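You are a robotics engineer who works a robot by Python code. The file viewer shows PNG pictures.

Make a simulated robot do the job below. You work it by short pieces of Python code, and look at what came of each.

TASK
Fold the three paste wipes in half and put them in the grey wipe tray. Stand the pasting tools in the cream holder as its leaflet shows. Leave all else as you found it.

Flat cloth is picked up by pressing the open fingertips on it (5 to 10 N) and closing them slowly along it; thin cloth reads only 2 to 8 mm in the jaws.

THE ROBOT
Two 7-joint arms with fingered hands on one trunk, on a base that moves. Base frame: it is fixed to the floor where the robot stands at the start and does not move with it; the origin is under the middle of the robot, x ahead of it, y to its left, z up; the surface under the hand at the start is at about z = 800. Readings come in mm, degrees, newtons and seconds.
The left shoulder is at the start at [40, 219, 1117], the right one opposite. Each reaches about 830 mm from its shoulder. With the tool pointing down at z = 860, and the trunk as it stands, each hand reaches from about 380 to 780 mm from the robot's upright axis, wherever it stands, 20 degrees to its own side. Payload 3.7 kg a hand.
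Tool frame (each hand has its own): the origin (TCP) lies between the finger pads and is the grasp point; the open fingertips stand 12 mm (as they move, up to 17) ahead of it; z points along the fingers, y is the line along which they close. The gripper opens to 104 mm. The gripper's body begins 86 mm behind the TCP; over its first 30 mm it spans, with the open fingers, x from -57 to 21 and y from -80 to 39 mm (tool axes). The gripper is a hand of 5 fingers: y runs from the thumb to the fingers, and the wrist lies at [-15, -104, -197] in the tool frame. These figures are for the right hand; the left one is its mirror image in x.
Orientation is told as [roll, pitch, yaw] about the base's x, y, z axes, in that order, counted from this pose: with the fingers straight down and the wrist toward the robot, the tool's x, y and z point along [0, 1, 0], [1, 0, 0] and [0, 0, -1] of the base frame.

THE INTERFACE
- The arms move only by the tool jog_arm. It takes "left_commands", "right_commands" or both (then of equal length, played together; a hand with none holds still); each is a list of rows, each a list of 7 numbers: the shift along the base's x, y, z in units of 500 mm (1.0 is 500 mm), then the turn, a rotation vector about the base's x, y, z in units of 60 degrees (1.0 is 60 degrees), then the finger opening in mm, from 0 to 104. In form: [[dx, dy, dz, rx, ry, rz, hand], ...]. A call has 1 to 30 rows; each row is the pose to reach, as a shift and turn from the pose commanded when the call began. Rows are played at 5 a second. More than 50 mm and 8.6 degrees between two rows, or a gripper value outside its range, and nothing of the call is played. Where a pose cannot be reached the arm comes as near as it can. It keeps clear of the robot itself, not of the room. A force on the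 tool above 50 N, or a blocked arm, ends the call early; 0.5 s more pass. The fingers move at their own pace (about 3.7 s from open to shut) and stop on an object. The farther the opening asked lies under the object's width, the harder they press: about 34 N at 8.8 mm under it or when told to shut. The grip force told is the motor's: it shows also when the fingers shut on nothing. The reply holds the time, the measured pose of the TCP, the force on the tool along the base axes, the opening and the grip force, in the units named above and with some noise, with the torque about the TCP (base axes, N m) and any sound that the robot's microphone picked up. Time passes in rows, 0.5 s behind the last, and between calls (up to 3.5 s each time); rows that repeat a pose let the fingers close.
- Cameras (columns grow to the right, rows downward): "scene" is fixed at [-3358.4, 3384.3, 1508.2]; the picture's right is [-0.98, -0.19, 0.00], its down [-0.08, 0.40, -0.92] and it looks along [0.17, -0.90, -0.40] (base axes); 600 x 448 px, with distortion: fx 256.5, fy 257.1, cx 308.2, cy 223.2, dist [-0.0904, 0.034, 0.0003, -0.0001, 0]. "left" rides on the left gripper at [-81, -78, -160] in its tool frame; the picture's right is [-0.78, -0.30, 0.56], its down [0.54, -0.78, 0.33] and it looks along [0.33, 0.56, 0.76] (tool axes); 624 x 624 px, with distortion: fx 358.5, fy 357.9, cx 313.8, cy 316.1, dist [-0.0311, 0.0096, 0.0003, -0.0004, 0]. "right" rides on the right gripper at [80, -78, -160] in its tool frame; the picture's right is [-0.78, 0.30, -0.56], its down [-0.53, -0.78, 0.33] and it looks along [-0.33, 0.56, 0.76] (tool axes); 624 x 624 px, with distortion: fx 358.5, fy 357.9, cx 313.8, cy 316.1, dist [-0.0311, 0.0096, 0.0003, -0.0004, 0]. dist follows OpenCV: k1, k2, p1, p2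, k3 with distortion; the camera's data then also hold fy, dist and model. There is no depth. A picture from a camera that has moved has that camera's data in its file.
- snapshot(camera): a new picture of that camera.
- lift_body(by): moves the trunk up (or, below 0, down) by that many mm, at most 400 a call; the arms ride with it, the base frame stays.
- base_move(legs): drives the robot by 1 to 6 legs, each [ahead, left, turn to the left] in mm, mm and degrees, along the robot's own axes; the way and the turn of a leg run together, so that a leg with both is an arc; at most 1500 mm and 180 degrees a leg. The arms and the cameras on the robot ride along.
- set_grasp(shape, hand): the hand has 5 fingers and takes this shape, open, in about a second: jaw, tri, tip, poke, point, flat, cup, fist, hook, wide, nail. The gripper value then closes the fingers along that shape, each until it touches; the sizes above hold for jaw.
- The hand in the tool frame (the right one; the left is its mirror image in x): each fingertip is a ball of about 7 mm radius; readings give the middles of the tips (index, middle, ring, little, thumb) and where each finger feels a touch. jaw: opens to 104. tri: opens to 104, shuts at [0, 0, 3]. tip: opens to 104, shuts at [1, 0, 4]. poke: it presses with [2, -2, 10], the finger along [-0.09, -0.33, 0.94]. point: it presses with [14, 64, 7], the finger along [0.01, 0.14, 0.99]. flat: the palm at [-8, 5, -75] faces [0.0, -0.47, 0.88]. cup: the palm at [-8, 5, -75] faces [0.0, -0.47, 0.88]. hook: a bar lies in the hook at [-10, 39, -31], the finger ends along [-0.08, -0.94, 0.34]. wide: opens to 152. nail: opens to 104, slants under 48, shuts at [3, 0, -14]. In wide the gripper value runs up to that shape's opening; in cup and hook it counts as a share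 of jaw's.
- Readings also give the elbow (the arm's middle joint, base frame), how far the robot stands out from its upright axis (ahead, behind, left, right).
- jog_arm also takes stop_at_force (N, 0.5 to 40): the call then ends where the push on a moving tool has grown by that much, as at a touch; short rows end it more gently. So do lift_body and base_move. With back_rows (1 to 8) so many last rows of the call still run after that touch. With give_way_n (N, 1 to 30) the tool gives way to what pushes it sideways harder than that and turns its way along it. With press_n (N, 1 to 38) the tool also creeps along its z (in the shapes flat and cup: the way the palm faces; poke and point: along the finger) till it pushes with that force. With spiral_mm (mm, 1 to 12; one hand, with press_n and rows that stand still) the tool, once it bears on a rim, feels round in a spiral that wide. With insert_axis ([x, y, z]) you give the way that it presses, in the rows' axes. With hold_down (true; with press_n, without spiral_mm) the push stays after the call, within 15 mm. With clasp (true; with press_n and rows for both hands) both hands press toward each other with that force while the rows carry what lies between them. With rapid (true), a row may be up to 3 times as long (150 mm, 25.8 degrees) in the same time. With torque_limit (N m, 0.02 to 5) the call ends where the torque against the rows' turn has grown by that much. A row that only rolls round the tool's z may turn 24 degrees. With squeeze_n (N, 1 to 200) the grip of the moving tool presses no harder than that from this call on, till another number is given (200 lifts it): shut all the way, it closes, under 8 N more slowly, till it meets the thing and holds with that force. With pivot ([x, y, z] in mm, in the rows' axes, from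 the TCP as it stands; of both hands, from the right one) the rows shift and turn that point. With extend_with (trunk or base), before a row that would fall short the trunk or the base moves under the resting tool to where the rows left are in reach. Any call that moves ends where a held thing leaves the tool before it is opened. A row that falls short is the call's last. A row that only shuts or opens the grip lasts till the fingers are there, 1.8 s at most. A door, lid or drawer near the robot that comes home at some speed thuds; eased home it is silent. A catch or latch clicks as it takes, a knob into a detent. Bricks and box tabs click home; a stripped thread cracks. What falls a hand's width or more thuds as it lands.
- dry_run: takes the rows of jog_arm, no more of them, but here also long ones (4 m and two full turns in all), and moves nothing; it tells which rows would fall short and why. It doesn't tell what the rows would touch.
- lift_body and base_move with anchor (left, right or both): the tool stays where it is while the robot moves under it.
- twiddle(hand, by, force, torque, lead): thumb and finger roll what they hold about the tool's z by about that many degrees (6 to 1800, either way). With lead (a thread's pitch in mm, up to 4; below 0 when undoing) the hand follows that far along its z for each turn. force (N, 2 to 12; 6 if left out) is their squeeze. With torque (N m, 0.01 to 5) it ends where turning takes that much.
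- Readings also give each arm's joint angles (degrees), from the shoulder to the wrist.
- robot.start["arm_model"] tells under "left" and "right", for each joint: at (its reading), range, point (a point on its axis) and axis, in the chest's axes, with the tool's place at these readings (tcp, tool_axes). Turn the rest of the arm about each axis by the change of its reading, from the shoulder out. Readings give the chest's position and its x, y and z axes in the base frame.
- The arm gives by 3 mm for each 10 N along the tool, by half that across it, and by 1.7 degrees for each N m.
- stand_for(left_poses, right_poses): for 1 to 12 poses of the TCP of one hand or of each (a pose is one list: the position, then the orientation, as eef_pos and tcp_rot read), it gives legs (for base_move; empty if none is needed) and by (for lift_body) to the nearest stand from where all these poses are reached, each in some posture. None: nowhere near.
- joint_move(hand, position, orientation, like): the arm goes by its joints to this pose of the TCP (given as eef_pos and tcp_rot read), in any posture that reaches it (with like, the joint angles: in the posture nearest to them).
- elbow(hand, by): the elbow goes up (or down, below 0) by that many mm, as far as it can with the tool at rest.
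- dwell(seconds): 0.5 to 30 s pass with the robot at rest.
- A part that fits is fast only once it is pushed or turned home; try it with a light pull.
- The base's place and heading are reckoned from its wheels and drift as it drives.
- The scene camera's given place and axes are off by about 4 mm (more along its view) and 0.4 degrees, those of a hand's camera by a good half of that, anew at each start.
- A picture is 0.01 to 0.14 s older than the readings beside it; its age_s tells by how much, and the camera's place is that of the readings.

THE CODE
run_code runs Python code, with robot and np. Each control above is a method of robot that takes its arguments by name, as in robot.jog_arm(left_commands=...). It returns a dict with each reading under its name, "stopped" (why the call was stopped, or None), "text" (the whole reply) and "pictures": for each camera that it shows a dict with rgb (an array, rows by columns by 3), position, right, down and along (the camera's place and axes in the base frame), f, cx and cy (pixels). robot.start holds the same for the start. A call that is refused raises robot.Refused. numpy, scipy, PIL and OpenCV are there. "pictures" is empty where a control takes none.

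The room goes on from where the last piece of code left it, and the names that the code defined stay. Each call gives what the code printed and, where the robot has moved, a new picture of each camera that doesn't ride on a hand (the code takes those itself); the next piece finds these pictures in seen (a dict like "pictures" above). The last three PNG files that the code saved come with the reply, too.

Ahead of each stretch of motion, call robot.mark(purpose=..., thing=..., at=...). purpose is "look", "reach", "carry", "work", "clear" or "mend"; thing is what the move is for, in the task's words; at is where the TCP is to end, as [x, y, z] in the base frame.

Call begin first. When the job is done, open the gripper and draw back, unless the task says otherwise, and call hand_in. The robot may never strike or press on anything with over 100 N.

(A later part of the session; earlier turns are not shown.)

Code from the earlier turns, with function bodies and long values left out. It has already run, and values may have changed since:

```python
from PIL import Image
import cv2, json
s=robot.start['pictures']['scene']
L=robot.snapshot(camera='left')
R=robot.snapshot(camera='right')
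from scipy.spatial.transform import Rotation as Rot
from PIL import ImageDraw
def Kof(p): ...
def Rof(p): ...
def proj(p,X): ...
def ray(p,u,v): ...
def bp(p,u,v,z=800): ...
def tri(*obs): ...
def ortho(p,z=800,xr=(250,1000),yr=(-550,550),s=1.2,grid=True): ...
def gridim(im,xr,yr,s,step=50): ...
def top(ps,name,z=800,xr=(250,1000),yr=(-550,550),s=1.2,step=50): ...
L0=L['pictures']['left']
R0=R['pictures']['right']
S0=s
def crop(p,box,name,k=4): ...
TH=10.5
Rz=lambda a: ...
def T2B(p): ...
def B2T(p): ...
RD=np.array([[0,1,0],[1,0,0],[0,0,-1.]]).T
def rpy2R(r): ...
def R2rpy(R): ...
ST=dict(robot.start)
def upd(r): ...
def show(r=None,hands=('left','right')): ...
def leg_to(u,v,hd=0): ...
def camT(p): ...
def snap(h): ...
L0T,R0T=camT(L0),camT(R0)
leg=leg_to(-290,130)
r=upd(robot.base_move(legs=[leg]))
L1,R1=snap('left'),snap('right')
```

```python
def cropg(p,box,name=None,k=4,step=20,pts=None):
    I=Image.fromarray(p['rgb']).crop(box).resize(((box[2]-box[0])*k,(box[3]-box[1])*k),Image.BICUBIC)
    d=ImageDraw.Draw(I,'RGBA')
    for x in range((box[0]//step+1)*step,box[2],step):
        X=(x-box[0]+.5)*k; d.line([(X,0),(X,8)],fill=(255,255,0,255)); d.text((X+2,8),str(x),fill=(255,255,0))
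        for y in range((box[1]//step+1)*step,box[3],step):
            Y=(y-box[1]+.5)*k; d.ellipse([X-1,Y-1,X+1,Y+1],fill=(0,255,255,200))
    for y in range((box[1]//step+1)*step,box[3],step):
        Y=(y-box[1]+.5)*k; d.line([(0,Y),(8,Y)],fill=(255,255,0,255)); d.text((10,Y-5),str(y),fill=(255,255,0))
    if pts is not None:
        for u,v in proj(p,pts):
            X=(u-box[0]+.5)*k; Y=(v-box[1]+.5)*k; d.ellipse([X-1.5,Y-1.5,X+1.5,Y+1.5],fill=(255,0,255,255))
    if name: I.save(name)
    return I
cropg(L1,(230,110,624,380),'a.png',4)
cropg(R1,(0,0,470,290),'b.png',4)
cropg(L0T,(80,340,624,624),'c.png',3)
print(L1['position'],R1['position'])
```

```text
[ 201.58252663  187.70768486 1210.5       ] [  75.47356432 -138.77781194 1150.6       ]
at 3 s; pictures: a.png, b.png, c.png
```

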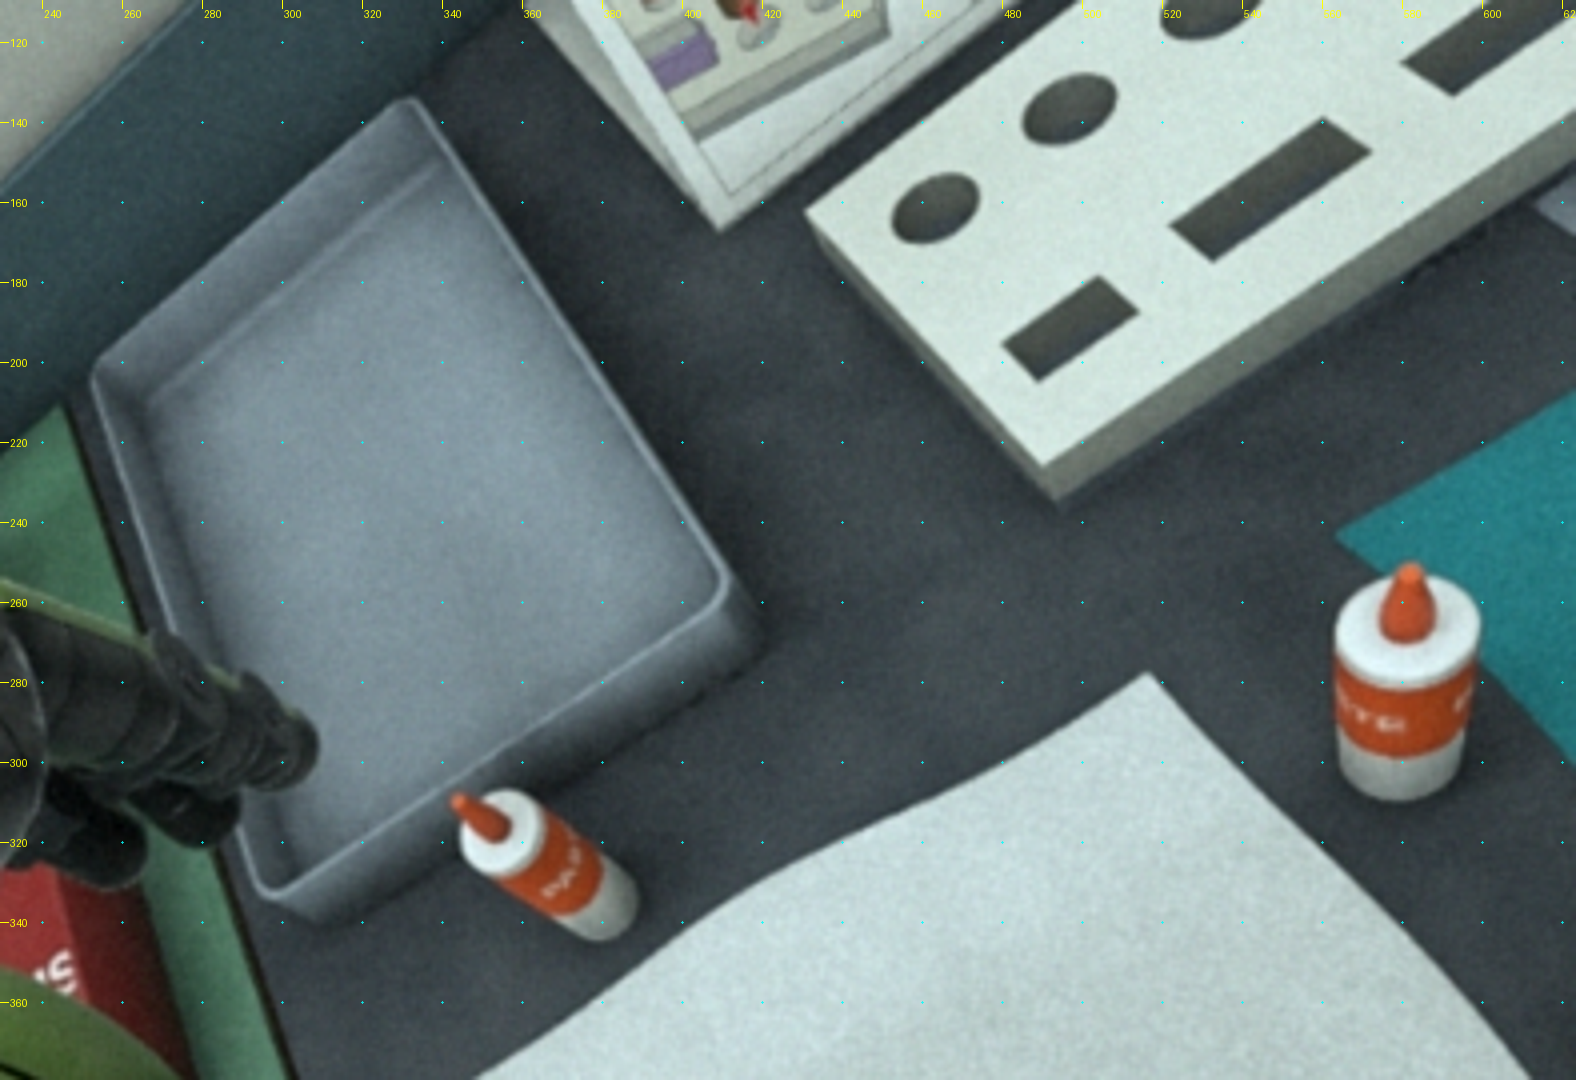

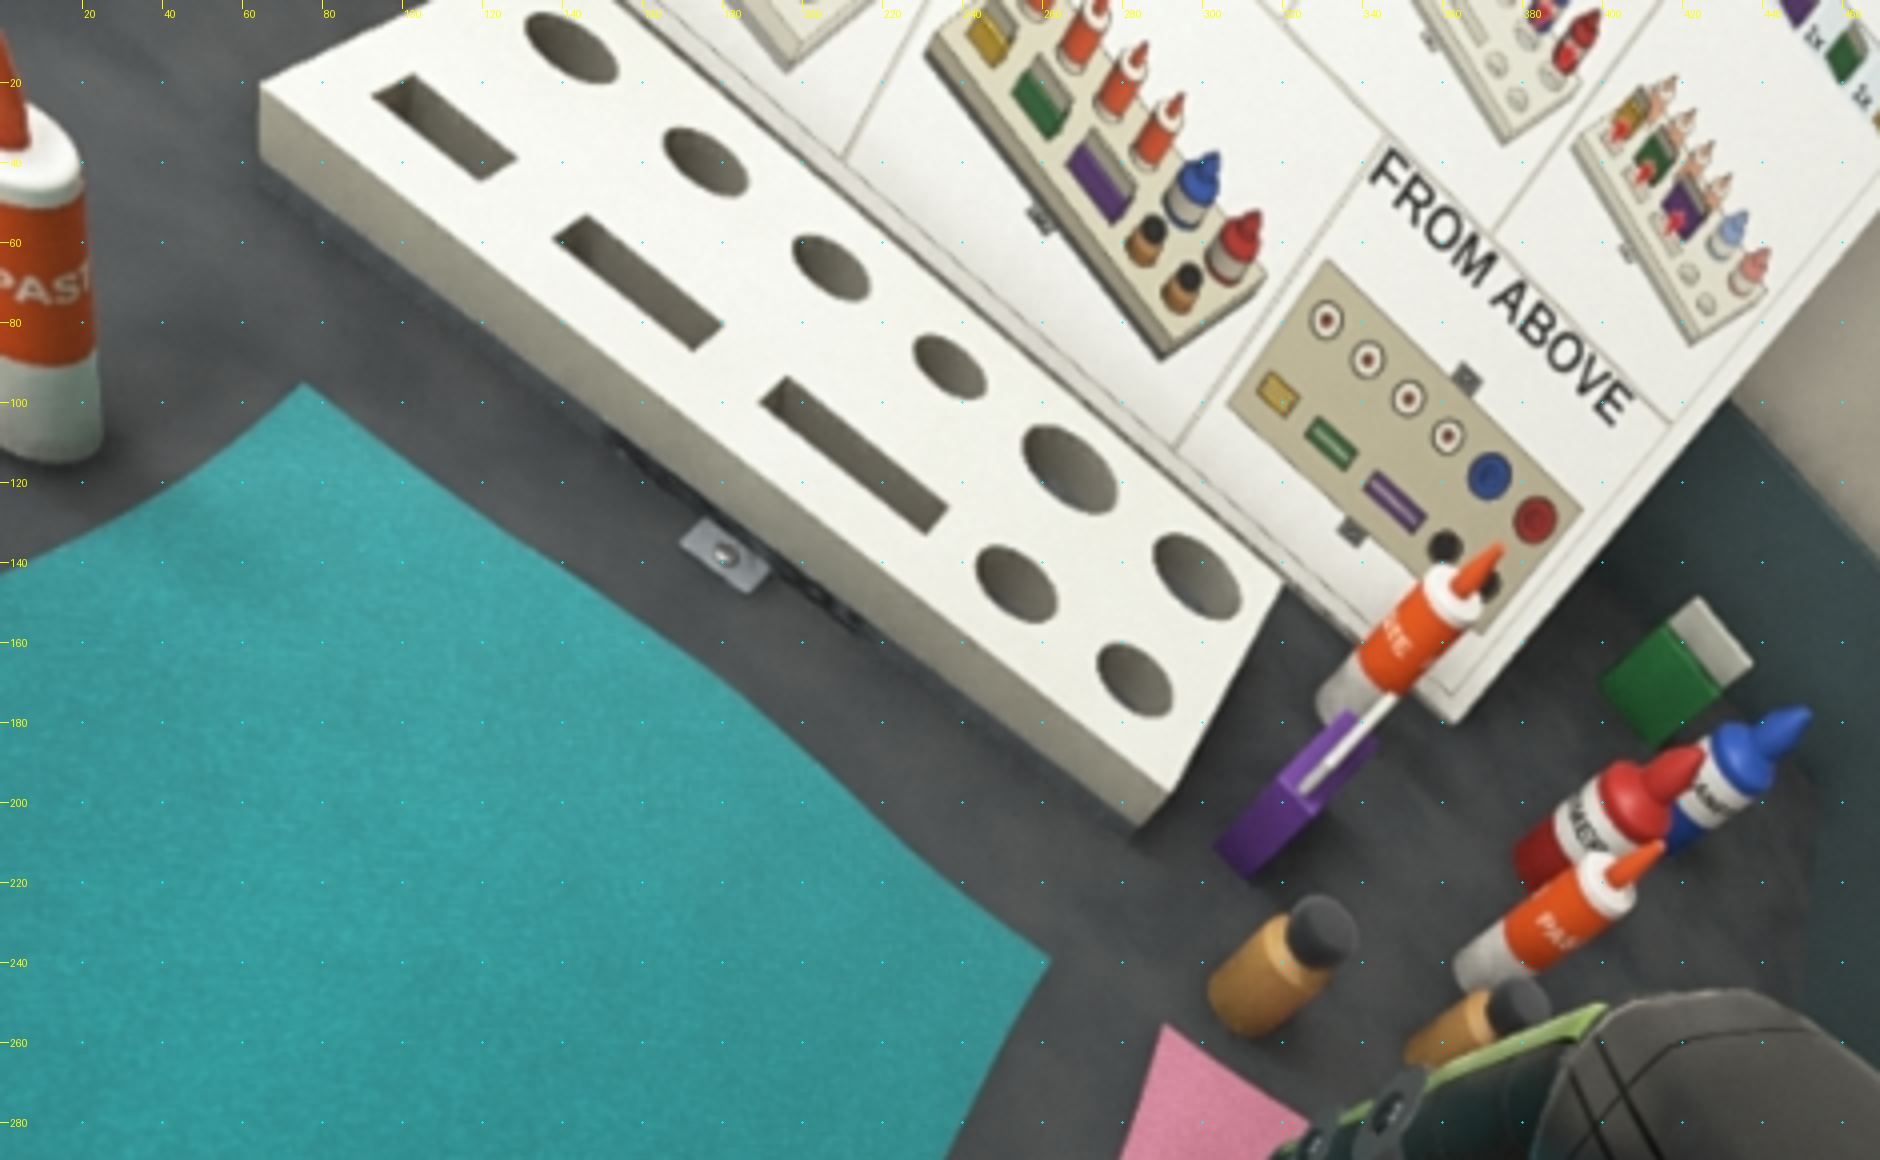

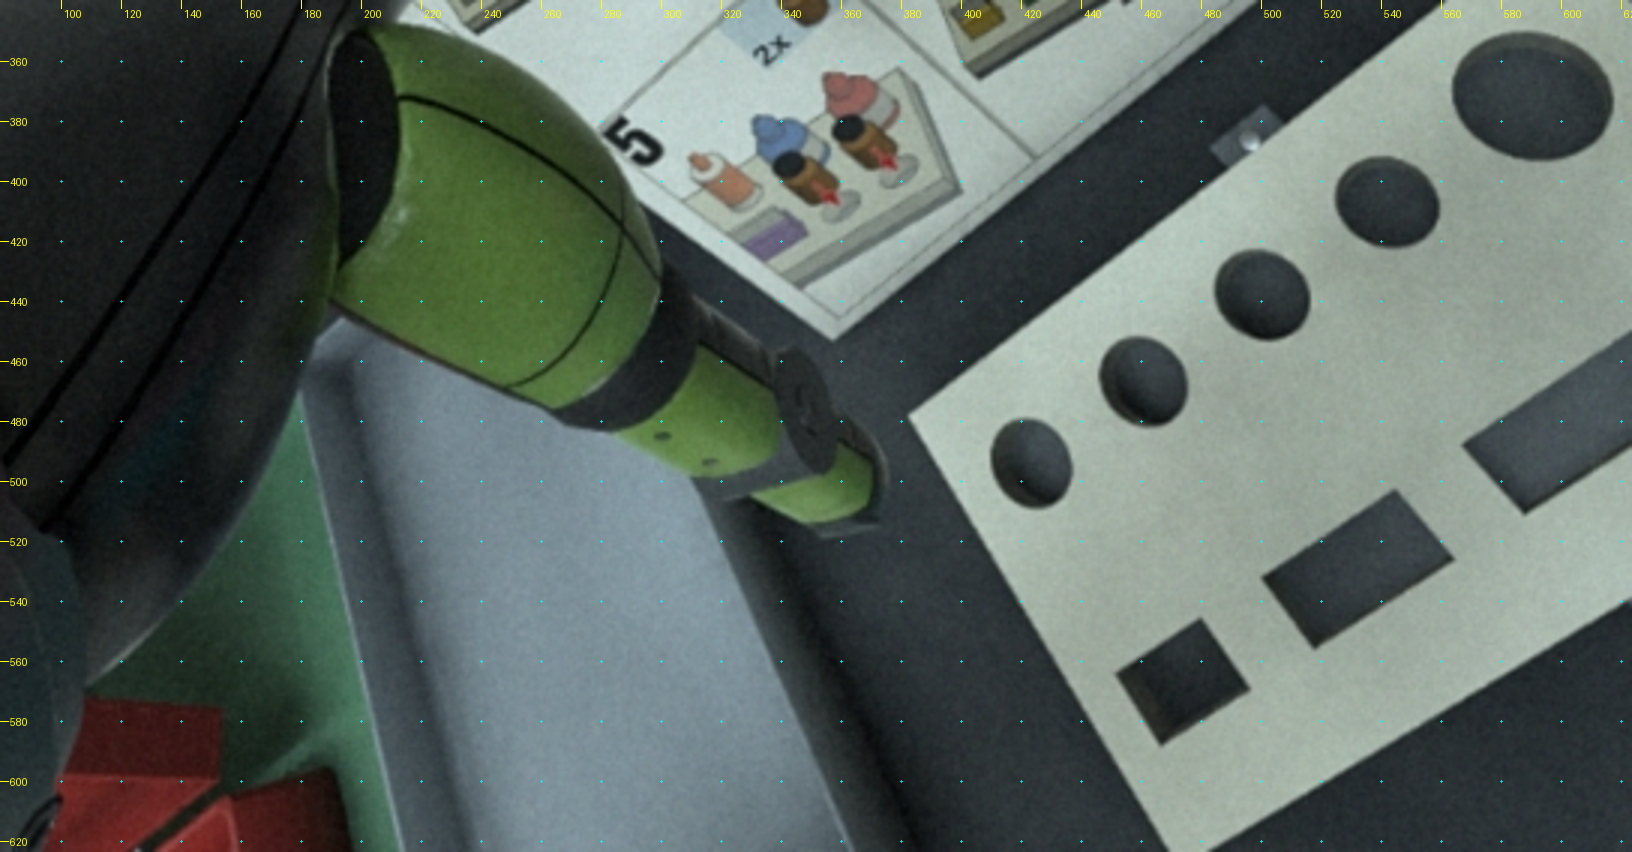

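```python
np.set_printoptions(suppress=True,precision=1)
print('teal FL',tri((L1,563,243.3),(R1,75.3,95)))
print('holder NL top',tri((L1,490,225.5),(R1,64.3,21.3)))
print('holder NL bot',tri((L1,493.5,234.5),(R1,64.3,39)))
print('slot1 NL',tri((L1,489,204.7),(R1,92.3,23.5)), tri((L1,489,204.7),(L0T,466.5,588)))
print('slot2 NR',tri((L1,572.3,147.3),(R1,173,87)), tri((L1,572.3,147.3),(L0T,564.5,526)))
print('hole1',tri((L1,463.3,161.5),(R1,142.3,11.5)), tri((L1,463.3,161.5),(L0T,423.5,494)))
print('leaflet corner',tri((L1,409.5,167),(L0T,357.5,453)))
print('pasteC tip',tri((R0T,96.5,93),(R1,374.5,136.5)))
print('pasteD tip',tri((R0T,183,219),(R1,414,211)))
print('red tip',tri((R0T,225.5,169),(R1,424,187.5)))
print('blue tip',tri((R0T,289,143),(R1,451,177.5)))
print('leaflet R corner',tri((R0T,153,165),(R1,362.5,180.5)))
for z in (830,835,840,845):
    print(z,[bp(L1,*uv,z).round()[:2] for uv in [(296,334),(411,257),(331,133),(252,202)]])
print('tray bottom',[bp(L1,*uv,801).round()[:2] for uv in [(308,340),(420,270),(338,153),(266,211)]])
print('bottle A',bp(L1,379,335,800),[bp(L1,344,309.5,z) for z in (890,900,910)])
print('bottle B',bp(L1,579,299,800),[bp(L1,582,252.5,z) for z in (890,900,910)])
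print('lid corner', [bp(L1,123,184,z) for z in (900,950,1000)], tri((L1,123,184),(camT({**S0,'fy':257.1}),70.7,153.5)))
```

```text
teal FL (array([394.9,  58.9, 796.1]), [6.7, 7.0])
holder NL top (array([448.6, 106.2, 822.1]), [5.7, 6.2])
holder NL bot (array([448.1, 105.7, 802.3]), [5.9, 6.3])
slot1 NL (array([473.1,  91.8, 822.7]), [6.0, 6.2]) (array([462.7,  99.2, 830. ]), [2.6, 3.4])
slot2 NR (array([472.5,  -7.2, 823.6]), [6.8, 5.8]) (array([463.7,   1.8, 827.6]), [2.8, 3.6])
hole1 (array([551.6,  78.2, 822.4]), [5.7, 5.5]) (array([539.7,  86.1, 829.2]), [2.6, 3.2])
leaflet corner (array([616.6, 134.6, 804.4]), [2.6, 3.1])
pasteC tip (array([ 578.8, -245.9,  902.7]), [2.9, 1.5])
pasteD tip (array([ 507.1, -341.6,  900.4]), [3.7, 2.1])
red tip (array([ 588.1, -357.7,  893.9]), [2.9, 1.8])
blue tip (array([ 669.6, -408.7,  898.7]), [2.7, 1.7])
leaflet R corner (array([ 626.7, -293.9,  808. ]), [2.2, 1.4])
830 [array([466., 386.]), array([463., 200.]), array([767., 195.]), array([771., 381.])]
835 [array([463., 384.]), array([459., 200.]), array([760., 195.]), array([763., 379.])]
840 [array([459., 381.]), array([456., 200.]), array([752., 195.]), array([756., 376.])]
845 [array([456., 378.]), array([452., 200.]), array([745., 195.]), array([749., 373.])]
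tray bottom [array([465., 386.]), array([458., 201.]), array([752., 205.]), array([762., 374.])]
bottle A [411.  288.3 800. ] [array([414.7, 288.3, 890. ]), array([408. , 285.2, 900. ]), array([401.4, 282.1, 910. ])]
bottle B [326.  90. 800.] [array([330.1,  86.5, 890. ]), array([326.1,  89.7, 900. ]), array([322.1,  92.8, 910. ])]
lid corner [array([1094.8,  669.2,  900. ]), array([950.9, 591.7, 950. ]), array([ 807.1,  514.1, 1000. ])] (array([ 694.6,  453.5, 1036.1]), [2.4, 0.2])
at 3 s; pictures: none, as the robot has not moved
```

```python
from scipy.optimize import least_squares
AM=robot.start['arm_model']
def fk(h,q,full=False):
    m=AM[h]; R=np.eye(3); t=np.zeros(3); pts=[]
    for i in range(7):
        p=np.array(m['point'][i]); a=np.array(m['axis'][i]); a=a/np.linalg.norm(a)
        pts.append(R@p+t)
        Ri=Rot.from_rotvec(a*np.radians(q[i]-m['at'][i])).as_matrix()
        t=R@(p-Ri@p)+t; R=R@Ri
    P=R@np.array(m['tcp'])+t; Rt=R@np.array(m['tool_axes']).T
    return (P,Rt,np.array(pts)) if full else (P,Rt)
def ori(yaw=0,tilt=0,roll=0):
    return Rot.from_euler('y',-tilt,degrees=True).as_matrix()@Rot.from_euler('x',roll,degrees=True).as_matrix()@Rz(yaw)@RD
def ik(h,P,R,base,q0=None,w=0.02):
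    # base=(u,v,heading,chest z) in table frame
    Pc=Rz(-base[2])@(np.array(P,float)-[base[0],base[1],base[3]]); Rc=Rz(-base[2])@R
    q0=np.array(ST[h+'_joint angles'] if q0 is None else q0,float); rg=np.array(AM[h]['range'])
    def f(q):
        p,r=fk(h,q); return np.r_[p-Pc,Rot.from_matrix(r@Rc.T).as_rotvec()*200,w*(q-q0)]
    s=least_squares(f,np.clip(q0,rg[:,0]+3.1,rg[:,1]-3.1),bounds=(rg[:,0]+3,rg[:,1]-3))
    return s.x,np.linalg.norm(s.fun[:6])
def ikpath(h,poses,base,q0=None):
    q=q0
    for P,R in poses:
        q,e=ik(h,P,R,base,q); pts=fk(h,q,True)[2]
        print(h,np.array(P),'err %.1f'%e,q.round(),'elbow',(Rz(base[2])@pts[3]+[base[0],base[1],base[3]]).round())
    return q
b1=(-200,10,0,1117); b2=(-10,0,0,1117)
qL=ikpath('left',[((340,246,950),ori(-45)),((340,246,810),ori(-90)),((340,246,1050),ori(-90))],b1)
qR=ikpath('right',[((170,100,950),ori(45)),((170,246,810),ori(90)),((170,246,1050),ori(90))],b1)
for tl in (20,30,40):
    print(tl)
    ikpath('left',[((690,345,930),ori(-90,tl)),((690,250,850),ori(-90,tl))],b2,qL)
    ikpath('right',[((515,345,930),ori(90,tl,15)),((515,250,850),ori(90,tl,15))],b2,qR)
```

```text
left [340 246 950] err 0.0 [ 70.  52. -55.  93.  85. -72. -11.] elbow [  36.  472. 1057.]
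left [340 246 810] err 0.0 [ 60.  38. -54.  63.  98. -83. -75.] elbow [  69.  415. 1000.]
left [ 340  246 1050] err 0.0 [  86.   37.  -51.   61.  104. -104.  -59.] elbow [ 101.  408. 1111.]
right [170 100 950] err 0.0 [  69.   10.  -64.  118. -130.   95. -133.] elbow [ 135. -243. 1012.]
right [170 246 810] err 17.2 [  96.  -12. -118.   82.  -90.   24. -169.] elbow [ 144. -124. 1140.]
right [ 170  246 1050] err 31.1 [ 100.   -6.  -78.   85.  -90.   64. -169.] elbow [ 145. -154. 1178.]
20
left [690 345 930] err 26.1 [  88.   24.  -55.    8.   96.  -82. -115.] elbow [ 326.  332. 1118.]
left [690 250 850] err 11.3 [  80.   15.  -55.    7.   97.  -74. -113.] elbow [ 336.  288. 1077.]
right [515 345 930] err 46.8 [  99.  -20. -116.   58. -104.    9. -169.] elbow [ 318.  -93. 1153.]
right [515 250 850] err 0.1 [ 102.  -20. -142.   56. -140.  -17. -119.] elbow [ 319.  -98. 1163.]
30
left [690 345 930] err 6.1 [  87.   25.  -53.    8.   99.  -79. -122.] elbow [ 323.  338. 1112.]
left [690 250 850] err 0.0 [  72.   25.  -54.   31.   99.  -66. -109.] elbow [ 311.  341. 1039.]
right [515 345 930] err 31.1 [  97.  -20. -114.   58. -115.   11. -169.] elbow [ 319.  -92. 1145.]
right [515 250 850] err 0.0 [  99.  -15. -132.   64. -113.   -3. -162.] elbow [ 329. -122. 1153.]
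40
left [690 345 930] err 0.0 [  74.   36.  -46.   35.   99.  -71. -117.] elbow [ 288.  393. 1060.]
left [690 250 850] err 0.0 [  63.   32.  -49.   48.   95.  -57. -108.] elbow [ 282.  375. 1005.]
right [515 345 930] err 17.7 [  94.  -20. -110.   58. -129.   15. -169.] elbow [ 319.  -92. 1130.]
right [515 250 850] err 0.0 [  84.   -6. -109.   70. -141.   15. -169.] elbow [ 340. -167. 1082.]
at 3 s; pictures: none, as the robot has not moved
```

```python
S1=camT(seen['scene'])
acc=np.mean([robot.snapshot(camera='scene')['pictures']['scene']['rgb'].astype(float) for i in range(6)],0)
S1['rgb']=(255*(acc/255)**0.6).astype(np.uint8)
b=[-295,135]
pts=[[112,v,800] for v in range(-530,420,50)]+[[140,385,z] for z in range(0,800,50)]+[[140,-500,z] for z in range(0,800,50)]+[[b[0],b[1],z] for z in range(0,1400,100)]+[[b[0]+x,b[1]+y,z] for x in(250,) for y in (-340,0,340) for z in (0,150,300)]
cropg(S1,(95,115,200,240),'a.png',10,pts=pts)
qf=[60,40,-40,100,70,-80,30]
qR=ikpath('right',[((170,100,950),ori(45)),((170,246,810),ori(90)),((170,246,1050),ori(90))],b1,qf)
for tl,ro,yw in ((20,15,90),(30,20,90),(30,30,90),(20,15,70),(30,15,70)):
    print(tl,ro,yw)
    ikpath('right',[((505,335,930),ori(yw,tl,ro)),((505,250,850),ori(yw,tl,ro))],b2,qR)
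```

```text
right [170 100 950] err 0.0 [ 68.   9. -64. 118.  50. -95.  46.] elbow [ 135. -242. 1009.]
right [170 246 810] err 0.0 [ 58. -10. -72.  76.  61. -66. -14.] elbow [ 103. -136.  958.]
right [ 170  246 1050] err 0.0 [ 83. -16. -56.  75.  76. -86.  -5.] elbow [ 138. -105. 1095.]
20 15 90
right [505 335 930] err 13.0 [ 85. -20. -90.  46.  98. -32. -40.] elbow [ 318.  -91. 1094.]
right [505 250 850] err 0.0 [ 79.  -7. -95.  60.  95. -28. -41.] elbow [ 334. -162. 1055.]
30 20 90
right [505 335 930] err 0.0 [ 75. -20. -75.  50.  74. -34. -44.] elbow [ 310.  -92. 1046.]
right [505 250 850] err 0.0 [ 65.  -3. -78.  67.  70. -30. -43.] elbow [ 315. -180.  988.]
30 30 90
right [505 335 930] err 0.0 [ 64. -20. -59.  50.  77. -36. -66.] elbow [295. -94. 998.]
right [505 250 850] err 0.0 [ 52.  -5. -59.  65.  79. -36. -73.] elbow [ 282. -172.  932.]
20 15 70
right [505 335 930] err 2.7 [ 84. -20. -90.  52.  66. -31.   4.] elbow [ 318.  -91. 1086.]
right [505 250 850] err 0.0 [ 74.  -4. -91.  69.  52. -28.  11.] elbow [ 330. -175. 1030.]
30 15 70
right [505 335 930] err 0.0 [ 72. -20. -76.  58.  39. -37.   3.] elbow [ 307.  -91. 1034.]
right [505 250 850] err 0.0 [ 61.  -4. -78.  74.  31. -34.   5.] elbow [ 307. -177.  971.]
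at 3 s; pictures: a.png
```

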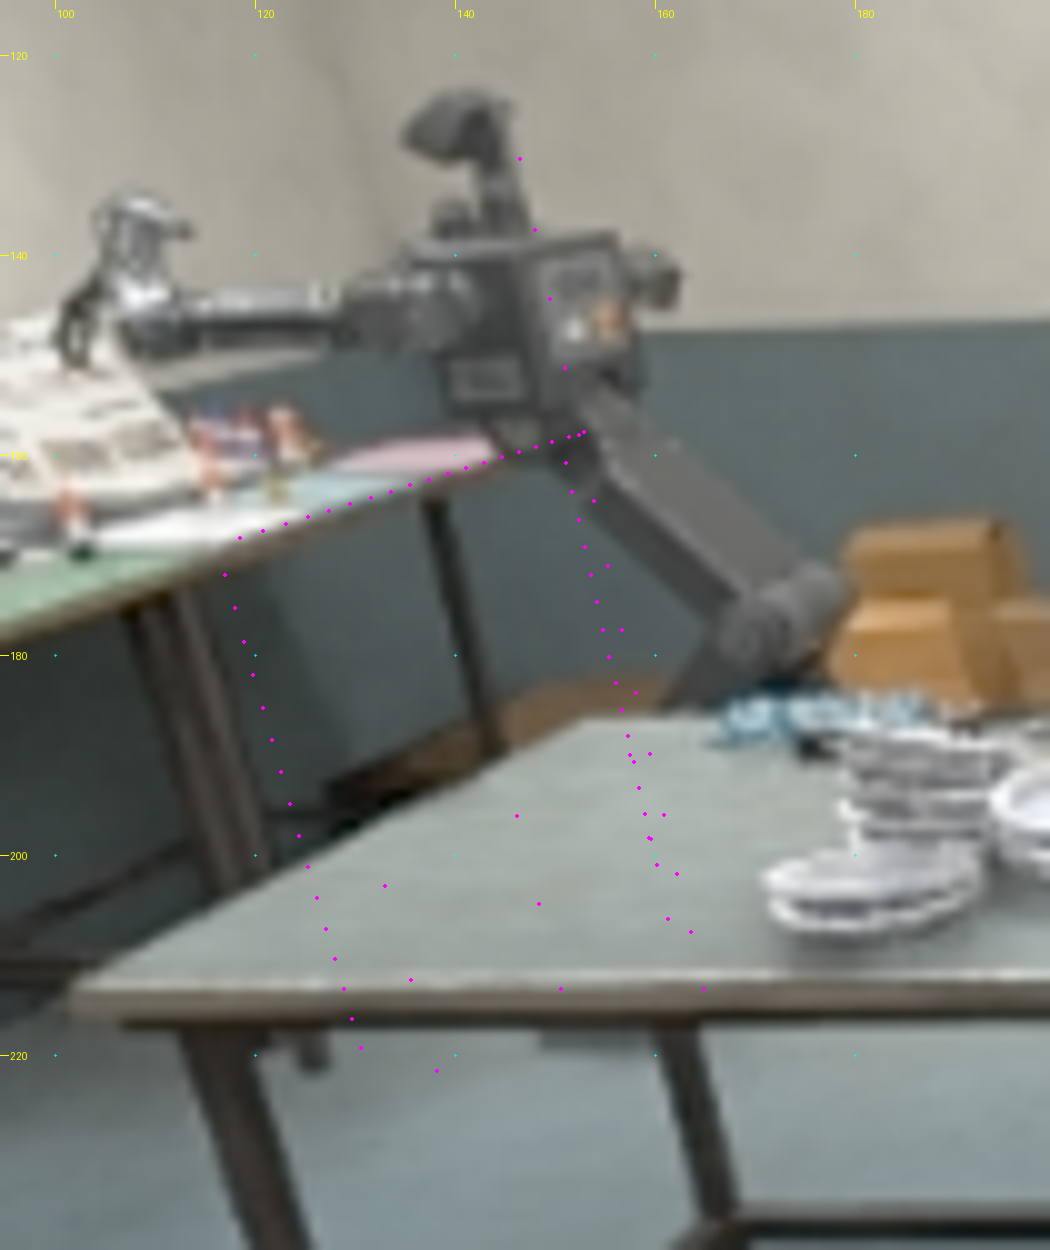

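```python
for nm,uv,z in (('right leg top',(138,166),750),('right leg foot',(143.7,190),0),('left leg',(113,176),750),('green leg',(110,177),750),('foot',(126,221.5),0)):
    d=ray(S1,*uv); o=S1['position']
    print(nm,[(v,(o+d*(v-o[1])/d[1]).round()) for v in ((-480,-300,-100) if 'right' in nm else (380,460))])
print(proj(S1,[[615,130,800],[625,-295,800],[411,288,900],[326,90,900],[-295+574,267,1049]]))
def cur(h): return B2T(ST[h+'_eef_pos']), Rz(-TH)@rpy2R(ST[h+'_tcp_rot'])
def poseB(P,R): return list(map(float,T2B(P)))+list(map(float,R2rpy(Rz(TH)@R)))
print(robot.stand_for(left_poses=[poseB((690,335,930),ori(-90,35)),poseB((690,250,850),ori(-90,35))],right_poses=[poseB((505,335,930),ori(90,25,15)),poseB((505,250,850),ori(90,25,15))]))
print(robot.stand_for(left_poses=[poseB((340,246,810),ori(-90))],right_poses=[poseB((170,246,810),ori(90))]))
im=Image.fromarray((255*(R1['rgb']/255.)**0.5).astype(np.uint8)).crop((0,380,460,624)).resize((1380,732),Image.BICUBIC); im.save('a.png')
```

```text
right leg top [(-480, array([ 395., -480.,  667.])), (-300, array([ 270., -300.,  701.])), (-100, array([ 131., -100.,  739.]))]
right leg foot [(-480, array([ 400., -480.,  222.])), (-300, array([ 274., -300.,  275.])), (-100, array([ 135., -100.,  333.]))]
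left leg [(380, array([224., 380., 690.])), (460, array([159., 460., 708.]))]
green leg [(380, array([276., 380., 676.])), (460, array([210., 460., 694.]))]
foot [(380, array([232., 380., -39.])), (460, array([167., 460.,  -5.]))]
[[ 98.7 165.5]
 [116.9 160.6]
 [101.5 160.7]
 [116.1 158.3]
 [107.9 150. ]]
{'stopped': None, 'text': 'legs: [[375.0, 0.0, 0.0]]\nby: 0.0', 'legs': [[375.0, 0.0, 0.0]], 'by': 0.0, 'pictures': {}}
{'stopped': None, 'text': 'legs: [[150.0, 0.0, 0.0]]\nby: 0.0', 'legs': [[150.0, 0.0, 0.0]], 'by': 0.0, 'pictures': {}}
at 3 s; pictures: scene, a.png
```

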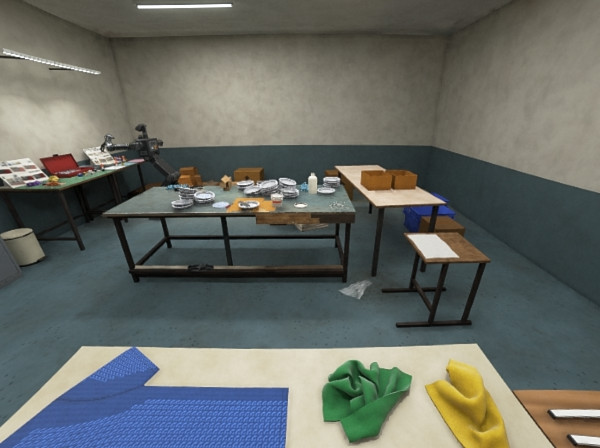

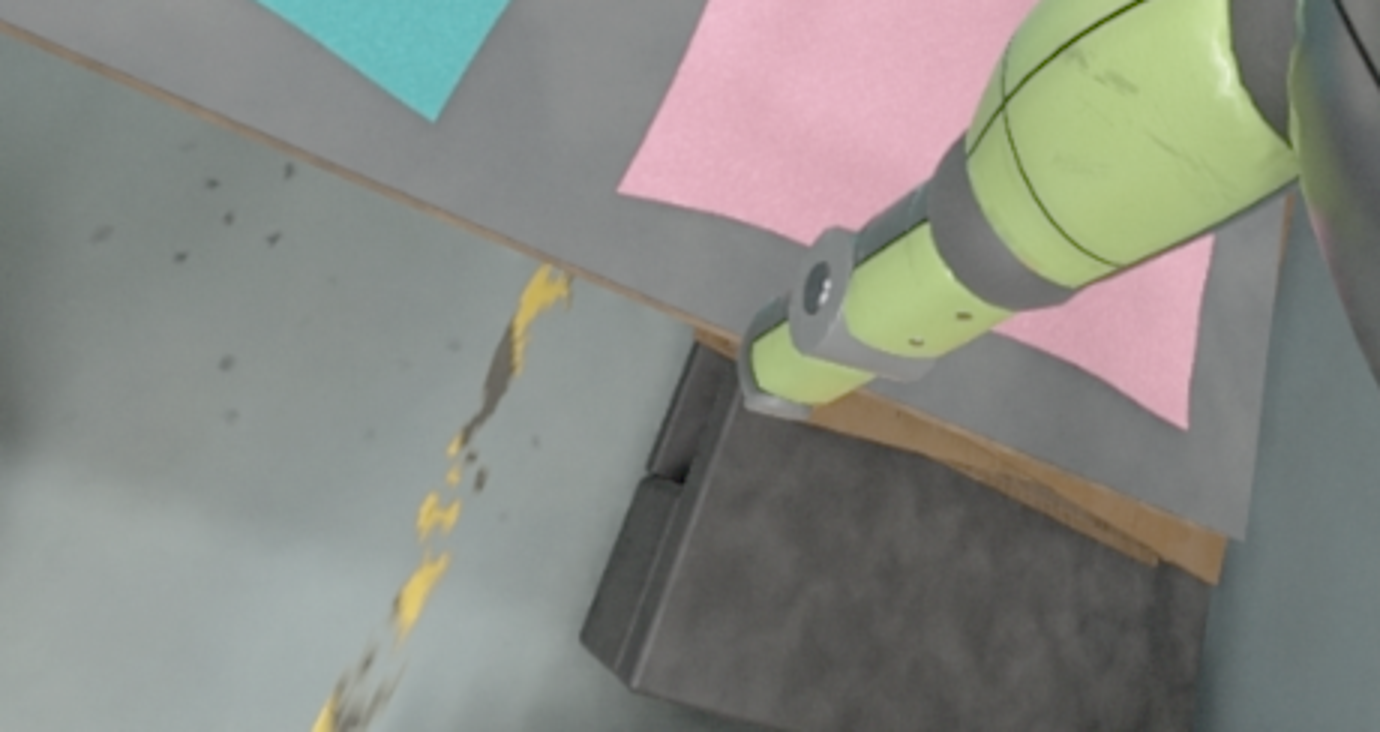

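```python
P=np.array([75,140,975.]); R=ori(80)
q,e=ik('right',P,R,(-295,135,-0.7,1117),qf); print(q,e)
pb=poseB(P,R)
robot.mark(purpose='reach',thing='white paste wipe',at=pb[:3])
r=upd(robot.joint_move(hand='right',position=pb[:3],orientation=pb[3:],like=q.tolist())); show(r)
R2=snap('right')
Image.fromarray((255*(R2['rgb']/255.)**0.7).astype(np.uint8)).resize((1248,1248),Image.BICUBIC).save('a.png')
top([R2],'top.png',xr=(50,850),yr=(-200,700),s=1.4)
print(R2['position'],ST['stands out'])
```

```text
[ 66.1  24.3 -51.1 116.4  80.3 -87.2   0.9] 0.004116286452388626
t 8.3 stopped None
left T [ 278.5  268.2 1049. ] rpyT [-0.1  0.8 -0.6] F [ 0.1 -0.4 -0.2] gap 103.7 grip 0.0 q [90.4, 33.1, -65.8, 92.6, 60.6, -93.6, 52.2]
right T [ 74.9 139.8 975.2] rpyT [ 0.2  0.1 79.8] F [ 0.4 -0.1 -0.4] gap 103.7 grip 0.1 q [66.4, 23.9, -51.1, 117.3, 80.0, -87.6, 2.4]
base T [-295.2  135.4] -0.7 chest z 1116.8
[ -16.6   77.5 1134.7] [650.0, 370.0, 450.0, 410.0]
at 8 s; pictures: scene, a.png, top.png
```

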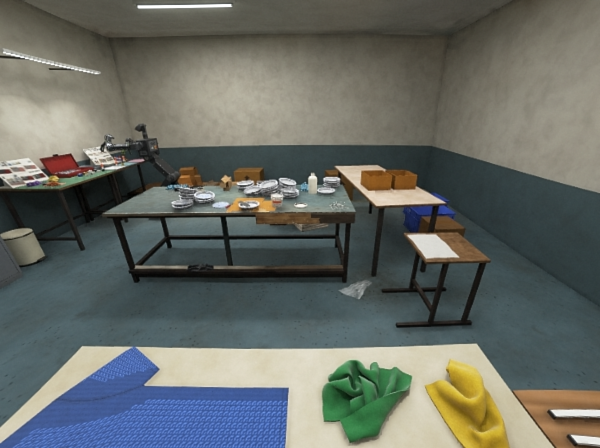

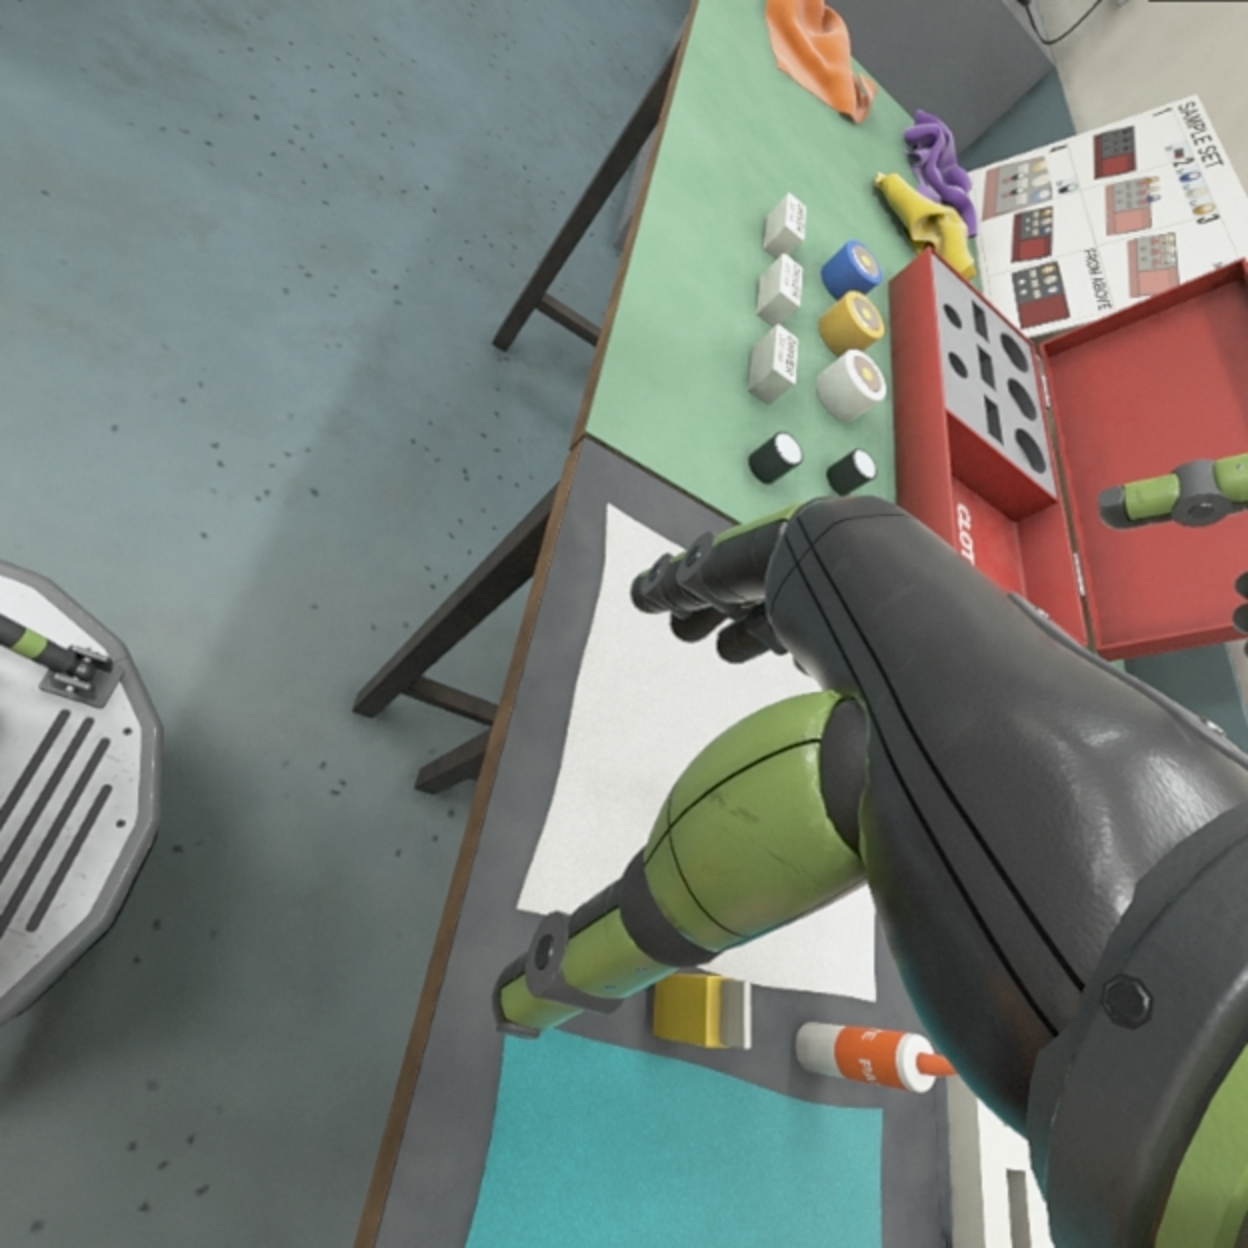

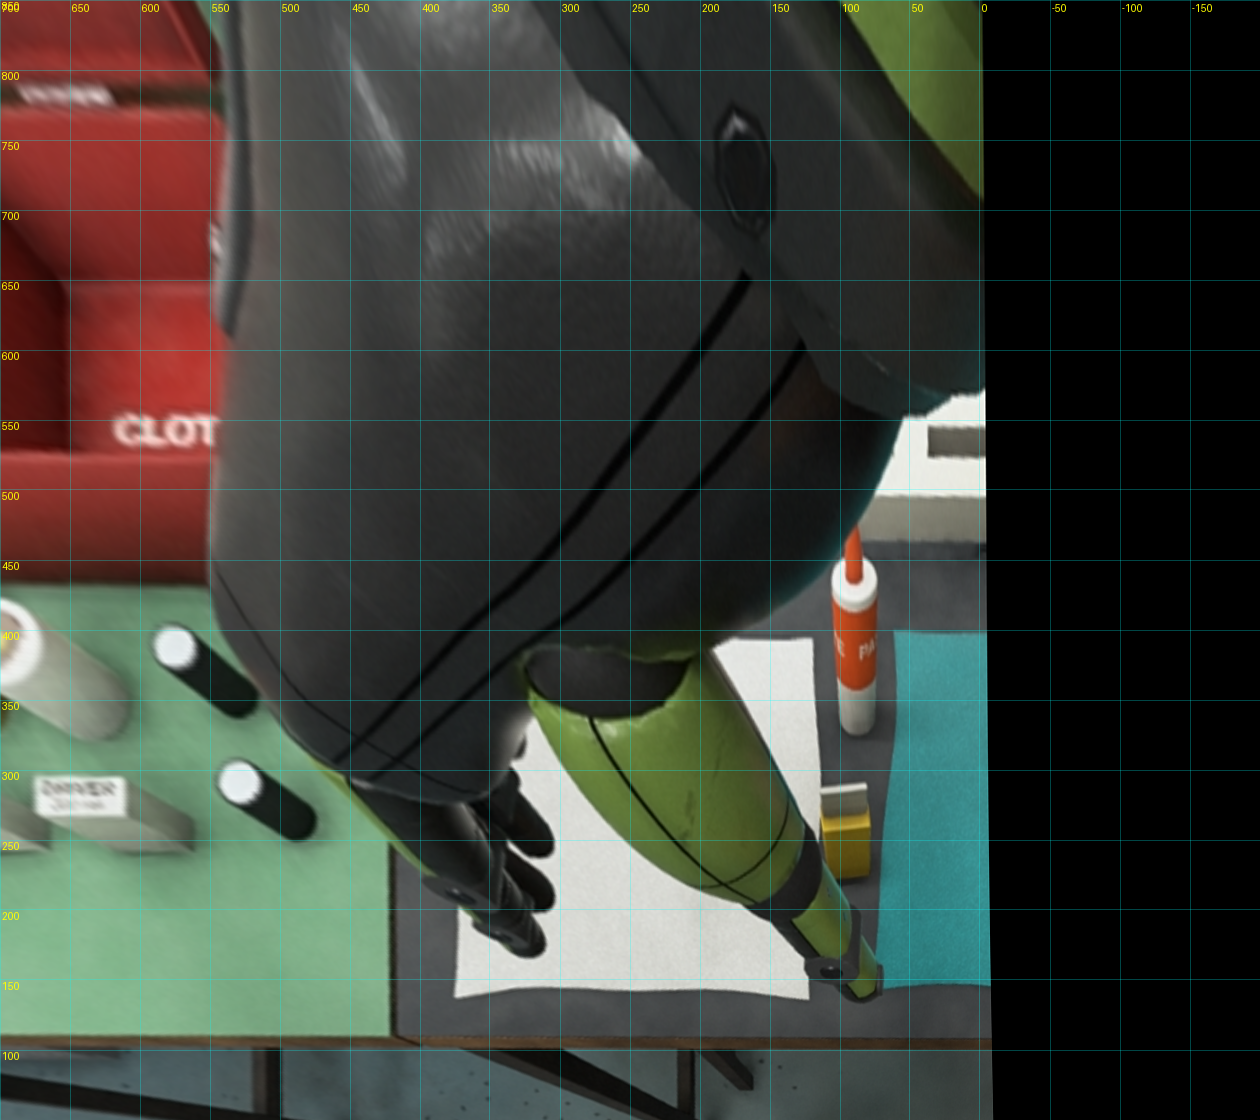

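```python
for nm,uvs in (('green leg',[(353,711),(373,717),(361,690)]),('our leg',[(415,787),(436,794),(421,768)])):
    print(nm,[bp(R2,u/2-.25,v/2-.25,0).round() for u,v in uvs])
for z in (0,200,300):
    print(z,[(round(np.hypot(*(bp(R2,u/2,v/2,z)[:2]-[-295,135]))),bp(R2,u/2,v/2,z)[:2].round()) for u,v in [(45,575),(125,645),(163,730),(157,830),(110,930),(20,1015)]])
print('white',[bp(R2,u/2-.25,v/2-.25,801).round(1) for u,v in [(608,504),(517,909),(876,1001)]])
print('white L1',[bp(L1,u/1.5-.17,v/1.5-.17,801).round(1) for u,v in [(641,928),(508,579),(776,418)]])
print('yellow',[bp(R2,u/2,v/2,800).round(1) for u,v in [(655,1036),(655,975)]])
```

```text
green leg [array([154., 451.,   0.]), array([186., 453.,   0.]), array([154., 488.,   0.])]
our leg [array([284., 368.,   0.]), array([320., 367.,   0.]), array([284., 399.,   0.])]
0 [(352, array([-285.,  487.])), (325, array([-162.,  432.])), (301, array([-72., 337.])), (280, array([-26., 211.])), (273, array([-26.,  87.])), (267, array([-73., -14.]))]
200 [(285, array([-237.,  414.])), (283, array([-136.,  369.])), (280, array([-62., 291.])), (276, array([-24., 188.])), (275, array([-25.,  85.])), (267, array([-63.,   2.]))]
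300 [(257, array([-214.,  378.])), (266, array([-123.,  338.])), (272, array([-57., 268.])), (275, array([-24., 176.])), (276, array([-24.,  85.])), (268, array([-58.,  10.]))]
white [array([137.8, 373.8, 801. ]), array([136.3, 121.9, 801. ]), array([393.7, 120. , 801. ])]
white L1 [array([128.4, 370.6, 801. ]), array([379.1, 367.5, 801. ]), array([378.5, 120.9, 801. ])]
yellow [array([226.9,  79.1, 800. ]), array([222.2, 106.9, 800. ])]
at 8 s; pictures: none, as the robot has not moved
```

```python
from scipy.interpolate import PchipInterpolator
GAP={'left':104.,'right':104.}
def mkrows(W,vs=42.,va=7.5,ease=True,hold=0):
    # W: {hand:[(P,R,gap),...]} absolute in table frame; None = keep
    hs=list(W); n=len(W[hs[0]]); K={}
    for h in hs:
        P0,R0=cur(h); ks=[np.r_[0,0,0,0,0,0,GAP[h]]]
        for P,R,g in W[h]:
            k=ks[-1].copy()
            if P is not None: k[:3]=np.array(P,float)-P0
            if R is not None: k[3:6]=np.degrees(Rot.from_matrix(R@R0.T).as_rotvec())
            if g is not None: k[6]=g
            ks.append(k)
        K[h]=np.array(ks)
    dt=np.max([np.maximum(np.linalg.norm(np.diff(K[h][:,:3],axis=0),axis=1)/vs,np.linalg.norm(np.diff(K[h][:,3:6],axis=0),axis=1)/va) for h in hs],0)
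    t=np.r_[0,np.cumsum(np.maximum(dt,0.3))]
    N=max(1,int(np.ceil(t[-1])))
    while True:
        if ease and N>=3:
            w=np.ones(N); w[0]=.55; w[-1]=.45
            if N>=6: w[1]=.9; w[-2]=.8
        else: w=np.ones(N)
        s=np.cumsum(w)/w.sum()*t[-1]; out={}; ok=True
        for h in hs:
            X=PchipInterpolator(t,K[h])(s) if n>1 else K[h][0]+np.outer(s/t[-1],K[h][1]-K[h][0])
            X[-1]=K[h][-1]
            D=np.diff(np.vstack([K[h][0],X]),axis=0)
            if np.linalg.norm(D[:,:3],axis=1).max()>min(49,vs*1.18) or np.linalg.norm(D[:,3:6],axis=1).max()>min(8.4,va*1.15): ok=False
            rows=[list(map(float,np.r_[T2B(x[:3])/500,T2B(x[3:6])/60,np.clip(x[6],0,104)])) for x in X]
            out[h+'_commands']=rows+[rows[-1]]*hold
        if ok: return out
        N+=1
def dry(W,off=(0,0,0)):
    out={}
    for h in W:
        P0,R0=cur(h)
        out[h+'_commands']=[list(map(float,np.r_[T2B(np.array(P,float)-off-P0)/500,T2B(np.degrees(Rot.from_matrix(R@R0.T).as_rotvec()))/60,g])) for P,R,g in W[h]]
    r=robot.dry_run(**out); print(r['text']); return r
def go(W,vs=42.,va=7.5,ease=True,hold=0,quiet=False,**kw):
    rows=mkrows(W,vs,va,ease,hold)
    r=upd(robot.jog_arm(**rows,**kw))
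    for h in W: GAP[h]=rows[h+'_commands'][-1][6]
    if not quiet or r['stopped']: show(r,list(W))
    return r
def mark(purpose,thing,P): robot.mark(purpose=purpose,thing=thing,at=[float(x) for x in T2B(P).round()])
bn=np.array([-295,135,0.])
for bs in ((-170,110,0),):
    off=np.array(bs)-bn
    dry({'left':[((330,246,1000),ori(-90,5),60),((330,246,812),ori(-90,5),60),((330,246,1050),ori(-90,5),0)],'right':[((168,246,1000),ori(90,5),60),((168,246,812),ori(90,5),60),((168,246,1050),ori(90,5),0)]},off)
off=np.array((35,110,0))-bn
for tl,tr in ((20,10),(25,15)):
    print(tl,tr)
    dry({'left':[((535,246,1050),ori(-90,5),0),((678,340,1000),ori(-90,tl),0),((678,340,920),ori(-90,tl),0),((678,250,850),ori(-90,tl),0)],'right':[((373,246,1050),ori(90,5),0),((516,340,1000),ori(90,tr),0),((516,340,920),ori(90,tr),0),((516,250,850),ori(90,tr),0)]},off)
```

```text
every row is in reach
left fingertips at the last pose, as now bent (base frame): [[156.0, 245.0, 1048.0], [173.0, 248.0, 1049.0], [190.0, 250.0, 1054.0], [202.0, 255.0, 1074.0], [141.0, 362.0, 1049.0]]
right fingertips at the last pose, as now bent (base frame): [[-23.0, 330.0, 1046.0], [-7.0, 335.0, 1047.0], [9.0, 338.0, 1052.0], [23.0, 338.0, 1073.0], [4.0, 217.0, 1048.0]]
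20 10
every row is in reach
left fingertips at the last pose, as now bent (base frame): [[297.0, 276.0, 847.0], [313.0, 278.0, 852.0], [328.0, 279.0, 861.0], [335.0, 284.0, 884.0], [281.0, 392.0, 849.0]]
right fingertips at the last pose, as now bent (base frame): [[117.0, 361.0, 846.0], [133.0, 365.0, 848.0], [149.0, 368.0, 855.0], [161.0, 368.0, 876.0], [144.0, 247.0, 848.0]]
25 15
every row is in reach
left fingertips at the last pose, as now bent (base frame): [[297.0, 276.0, 846.0], [313.0, 278.0, 853.0], [327.0, 279.0, 863.0], [332.0, 283.0, 887.0], [281.0, 392.0, 849.0]]
right fingertips at the last pose, as now bent (base frame): [[117.0, 361.0, 845.0], [133.0, 365.0, 849.0], [148.0, 368.0, 857.0], [158.0, 367.0, 879.0], [144.0, 247.0, 848.0]]
at 8 s; pictures: scene
```

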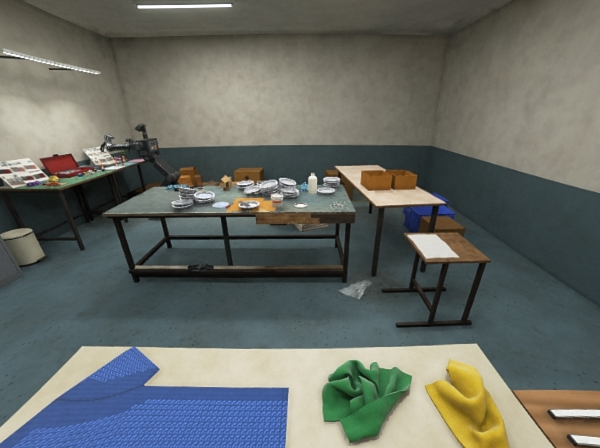

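```python
mark('reach','white paste wipe',(330,246,860))
r=upd(robot.base_move(legs=[leg_to(-170,110)])); show(r)
W={'left':[((345,248,960),ori(-65,4),70),((330,246,860),ori(-90,5),60)],'right':[((175,225,930),ori(88,4),70),((168,246,860),ori(90,5),60)]}
go(W)
def both(name='both.png',k=1.5,g=1.0):
    a,b=snap('left'),snap('right')
    im=(255*(np.hstack([a['rgb'],b['rgb']])/255.)**g).astype(np.uint8)
    Image.fromarray(im).resize((int(1248*k),int(624*k)),Image.BICUBIC).save(name); return a,b
L3,R3=both()
top(L3,'a.png',xr=(100,600),yr=(0,450),s=2); top(R3,'b.png',xr=(50,550),yr=(50,500),s=2)
print(ST['left_fingertips'],ST['right_fingertips'])
```

```text
t 10.3 stopped None
left T [ 400.8  247.7 1048.7] rpyT [-0.1  0.8  0. ] F [ 0.4 -0.1  0.2] gap 103.7 grip 0.0 q [90.4, 33.1, -65.8, 92.6, 60.6, -93.6, 52.2]
right T [198.7 117.7 974.8] rpyT [ 0.2  0.1 80.4] F [-0.  -0.1 -0.6] gap 103.7 grip 0.0 q [66.4, 23.8, -51.1, 117.2, 80.0, -87.6, 2.4]
base T [-173.2  108.3] 0.0 chest z 1116.7
t 13.9 stopped None
left T [329.1 245.7 861.5] rpyT [  5.1  -0.2 -89.9] F [ 0.4 -0.3  0.2] gap 60.5 grip 0.0 q [63.8, 42.5, -61.3, 90.5, 95.8, -71.9, -52.0]
right T [167.7 246.5 859.8] rpyT [-4.8 -0.1 89.7] F [-0.1 -0.3 -0.4] gap 60.1 grip 0.2 q [58.5, 7.3, -70.1, 107.8, 58.9, -74.7, -2.1]
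base T [-173.2  108.3] 0.0 chest z 1116.6
  > left joints allow a turn about the tool's z of: [130.0, -110.0]
  > right joints allow a turn about the tool's z of: [80.0, -120.0]
[[-6.3, 36.9, 3.4], [10.8, 36.9, 4.1], [27.4, 37.7, -0.3], [42.8, 38.8, -12.5], [-0.2, -37.9, 3.2]] [[5.1, 37.1, 3.7], [-11.6, 37.3, 4.0], [-27.5, 37.5, 0.2], [-42.7, 39.4, -11.7], [-0.2, -37.9, 2.8]]
at 14 s; pictures: scene, both.png, a.png, b.png
```

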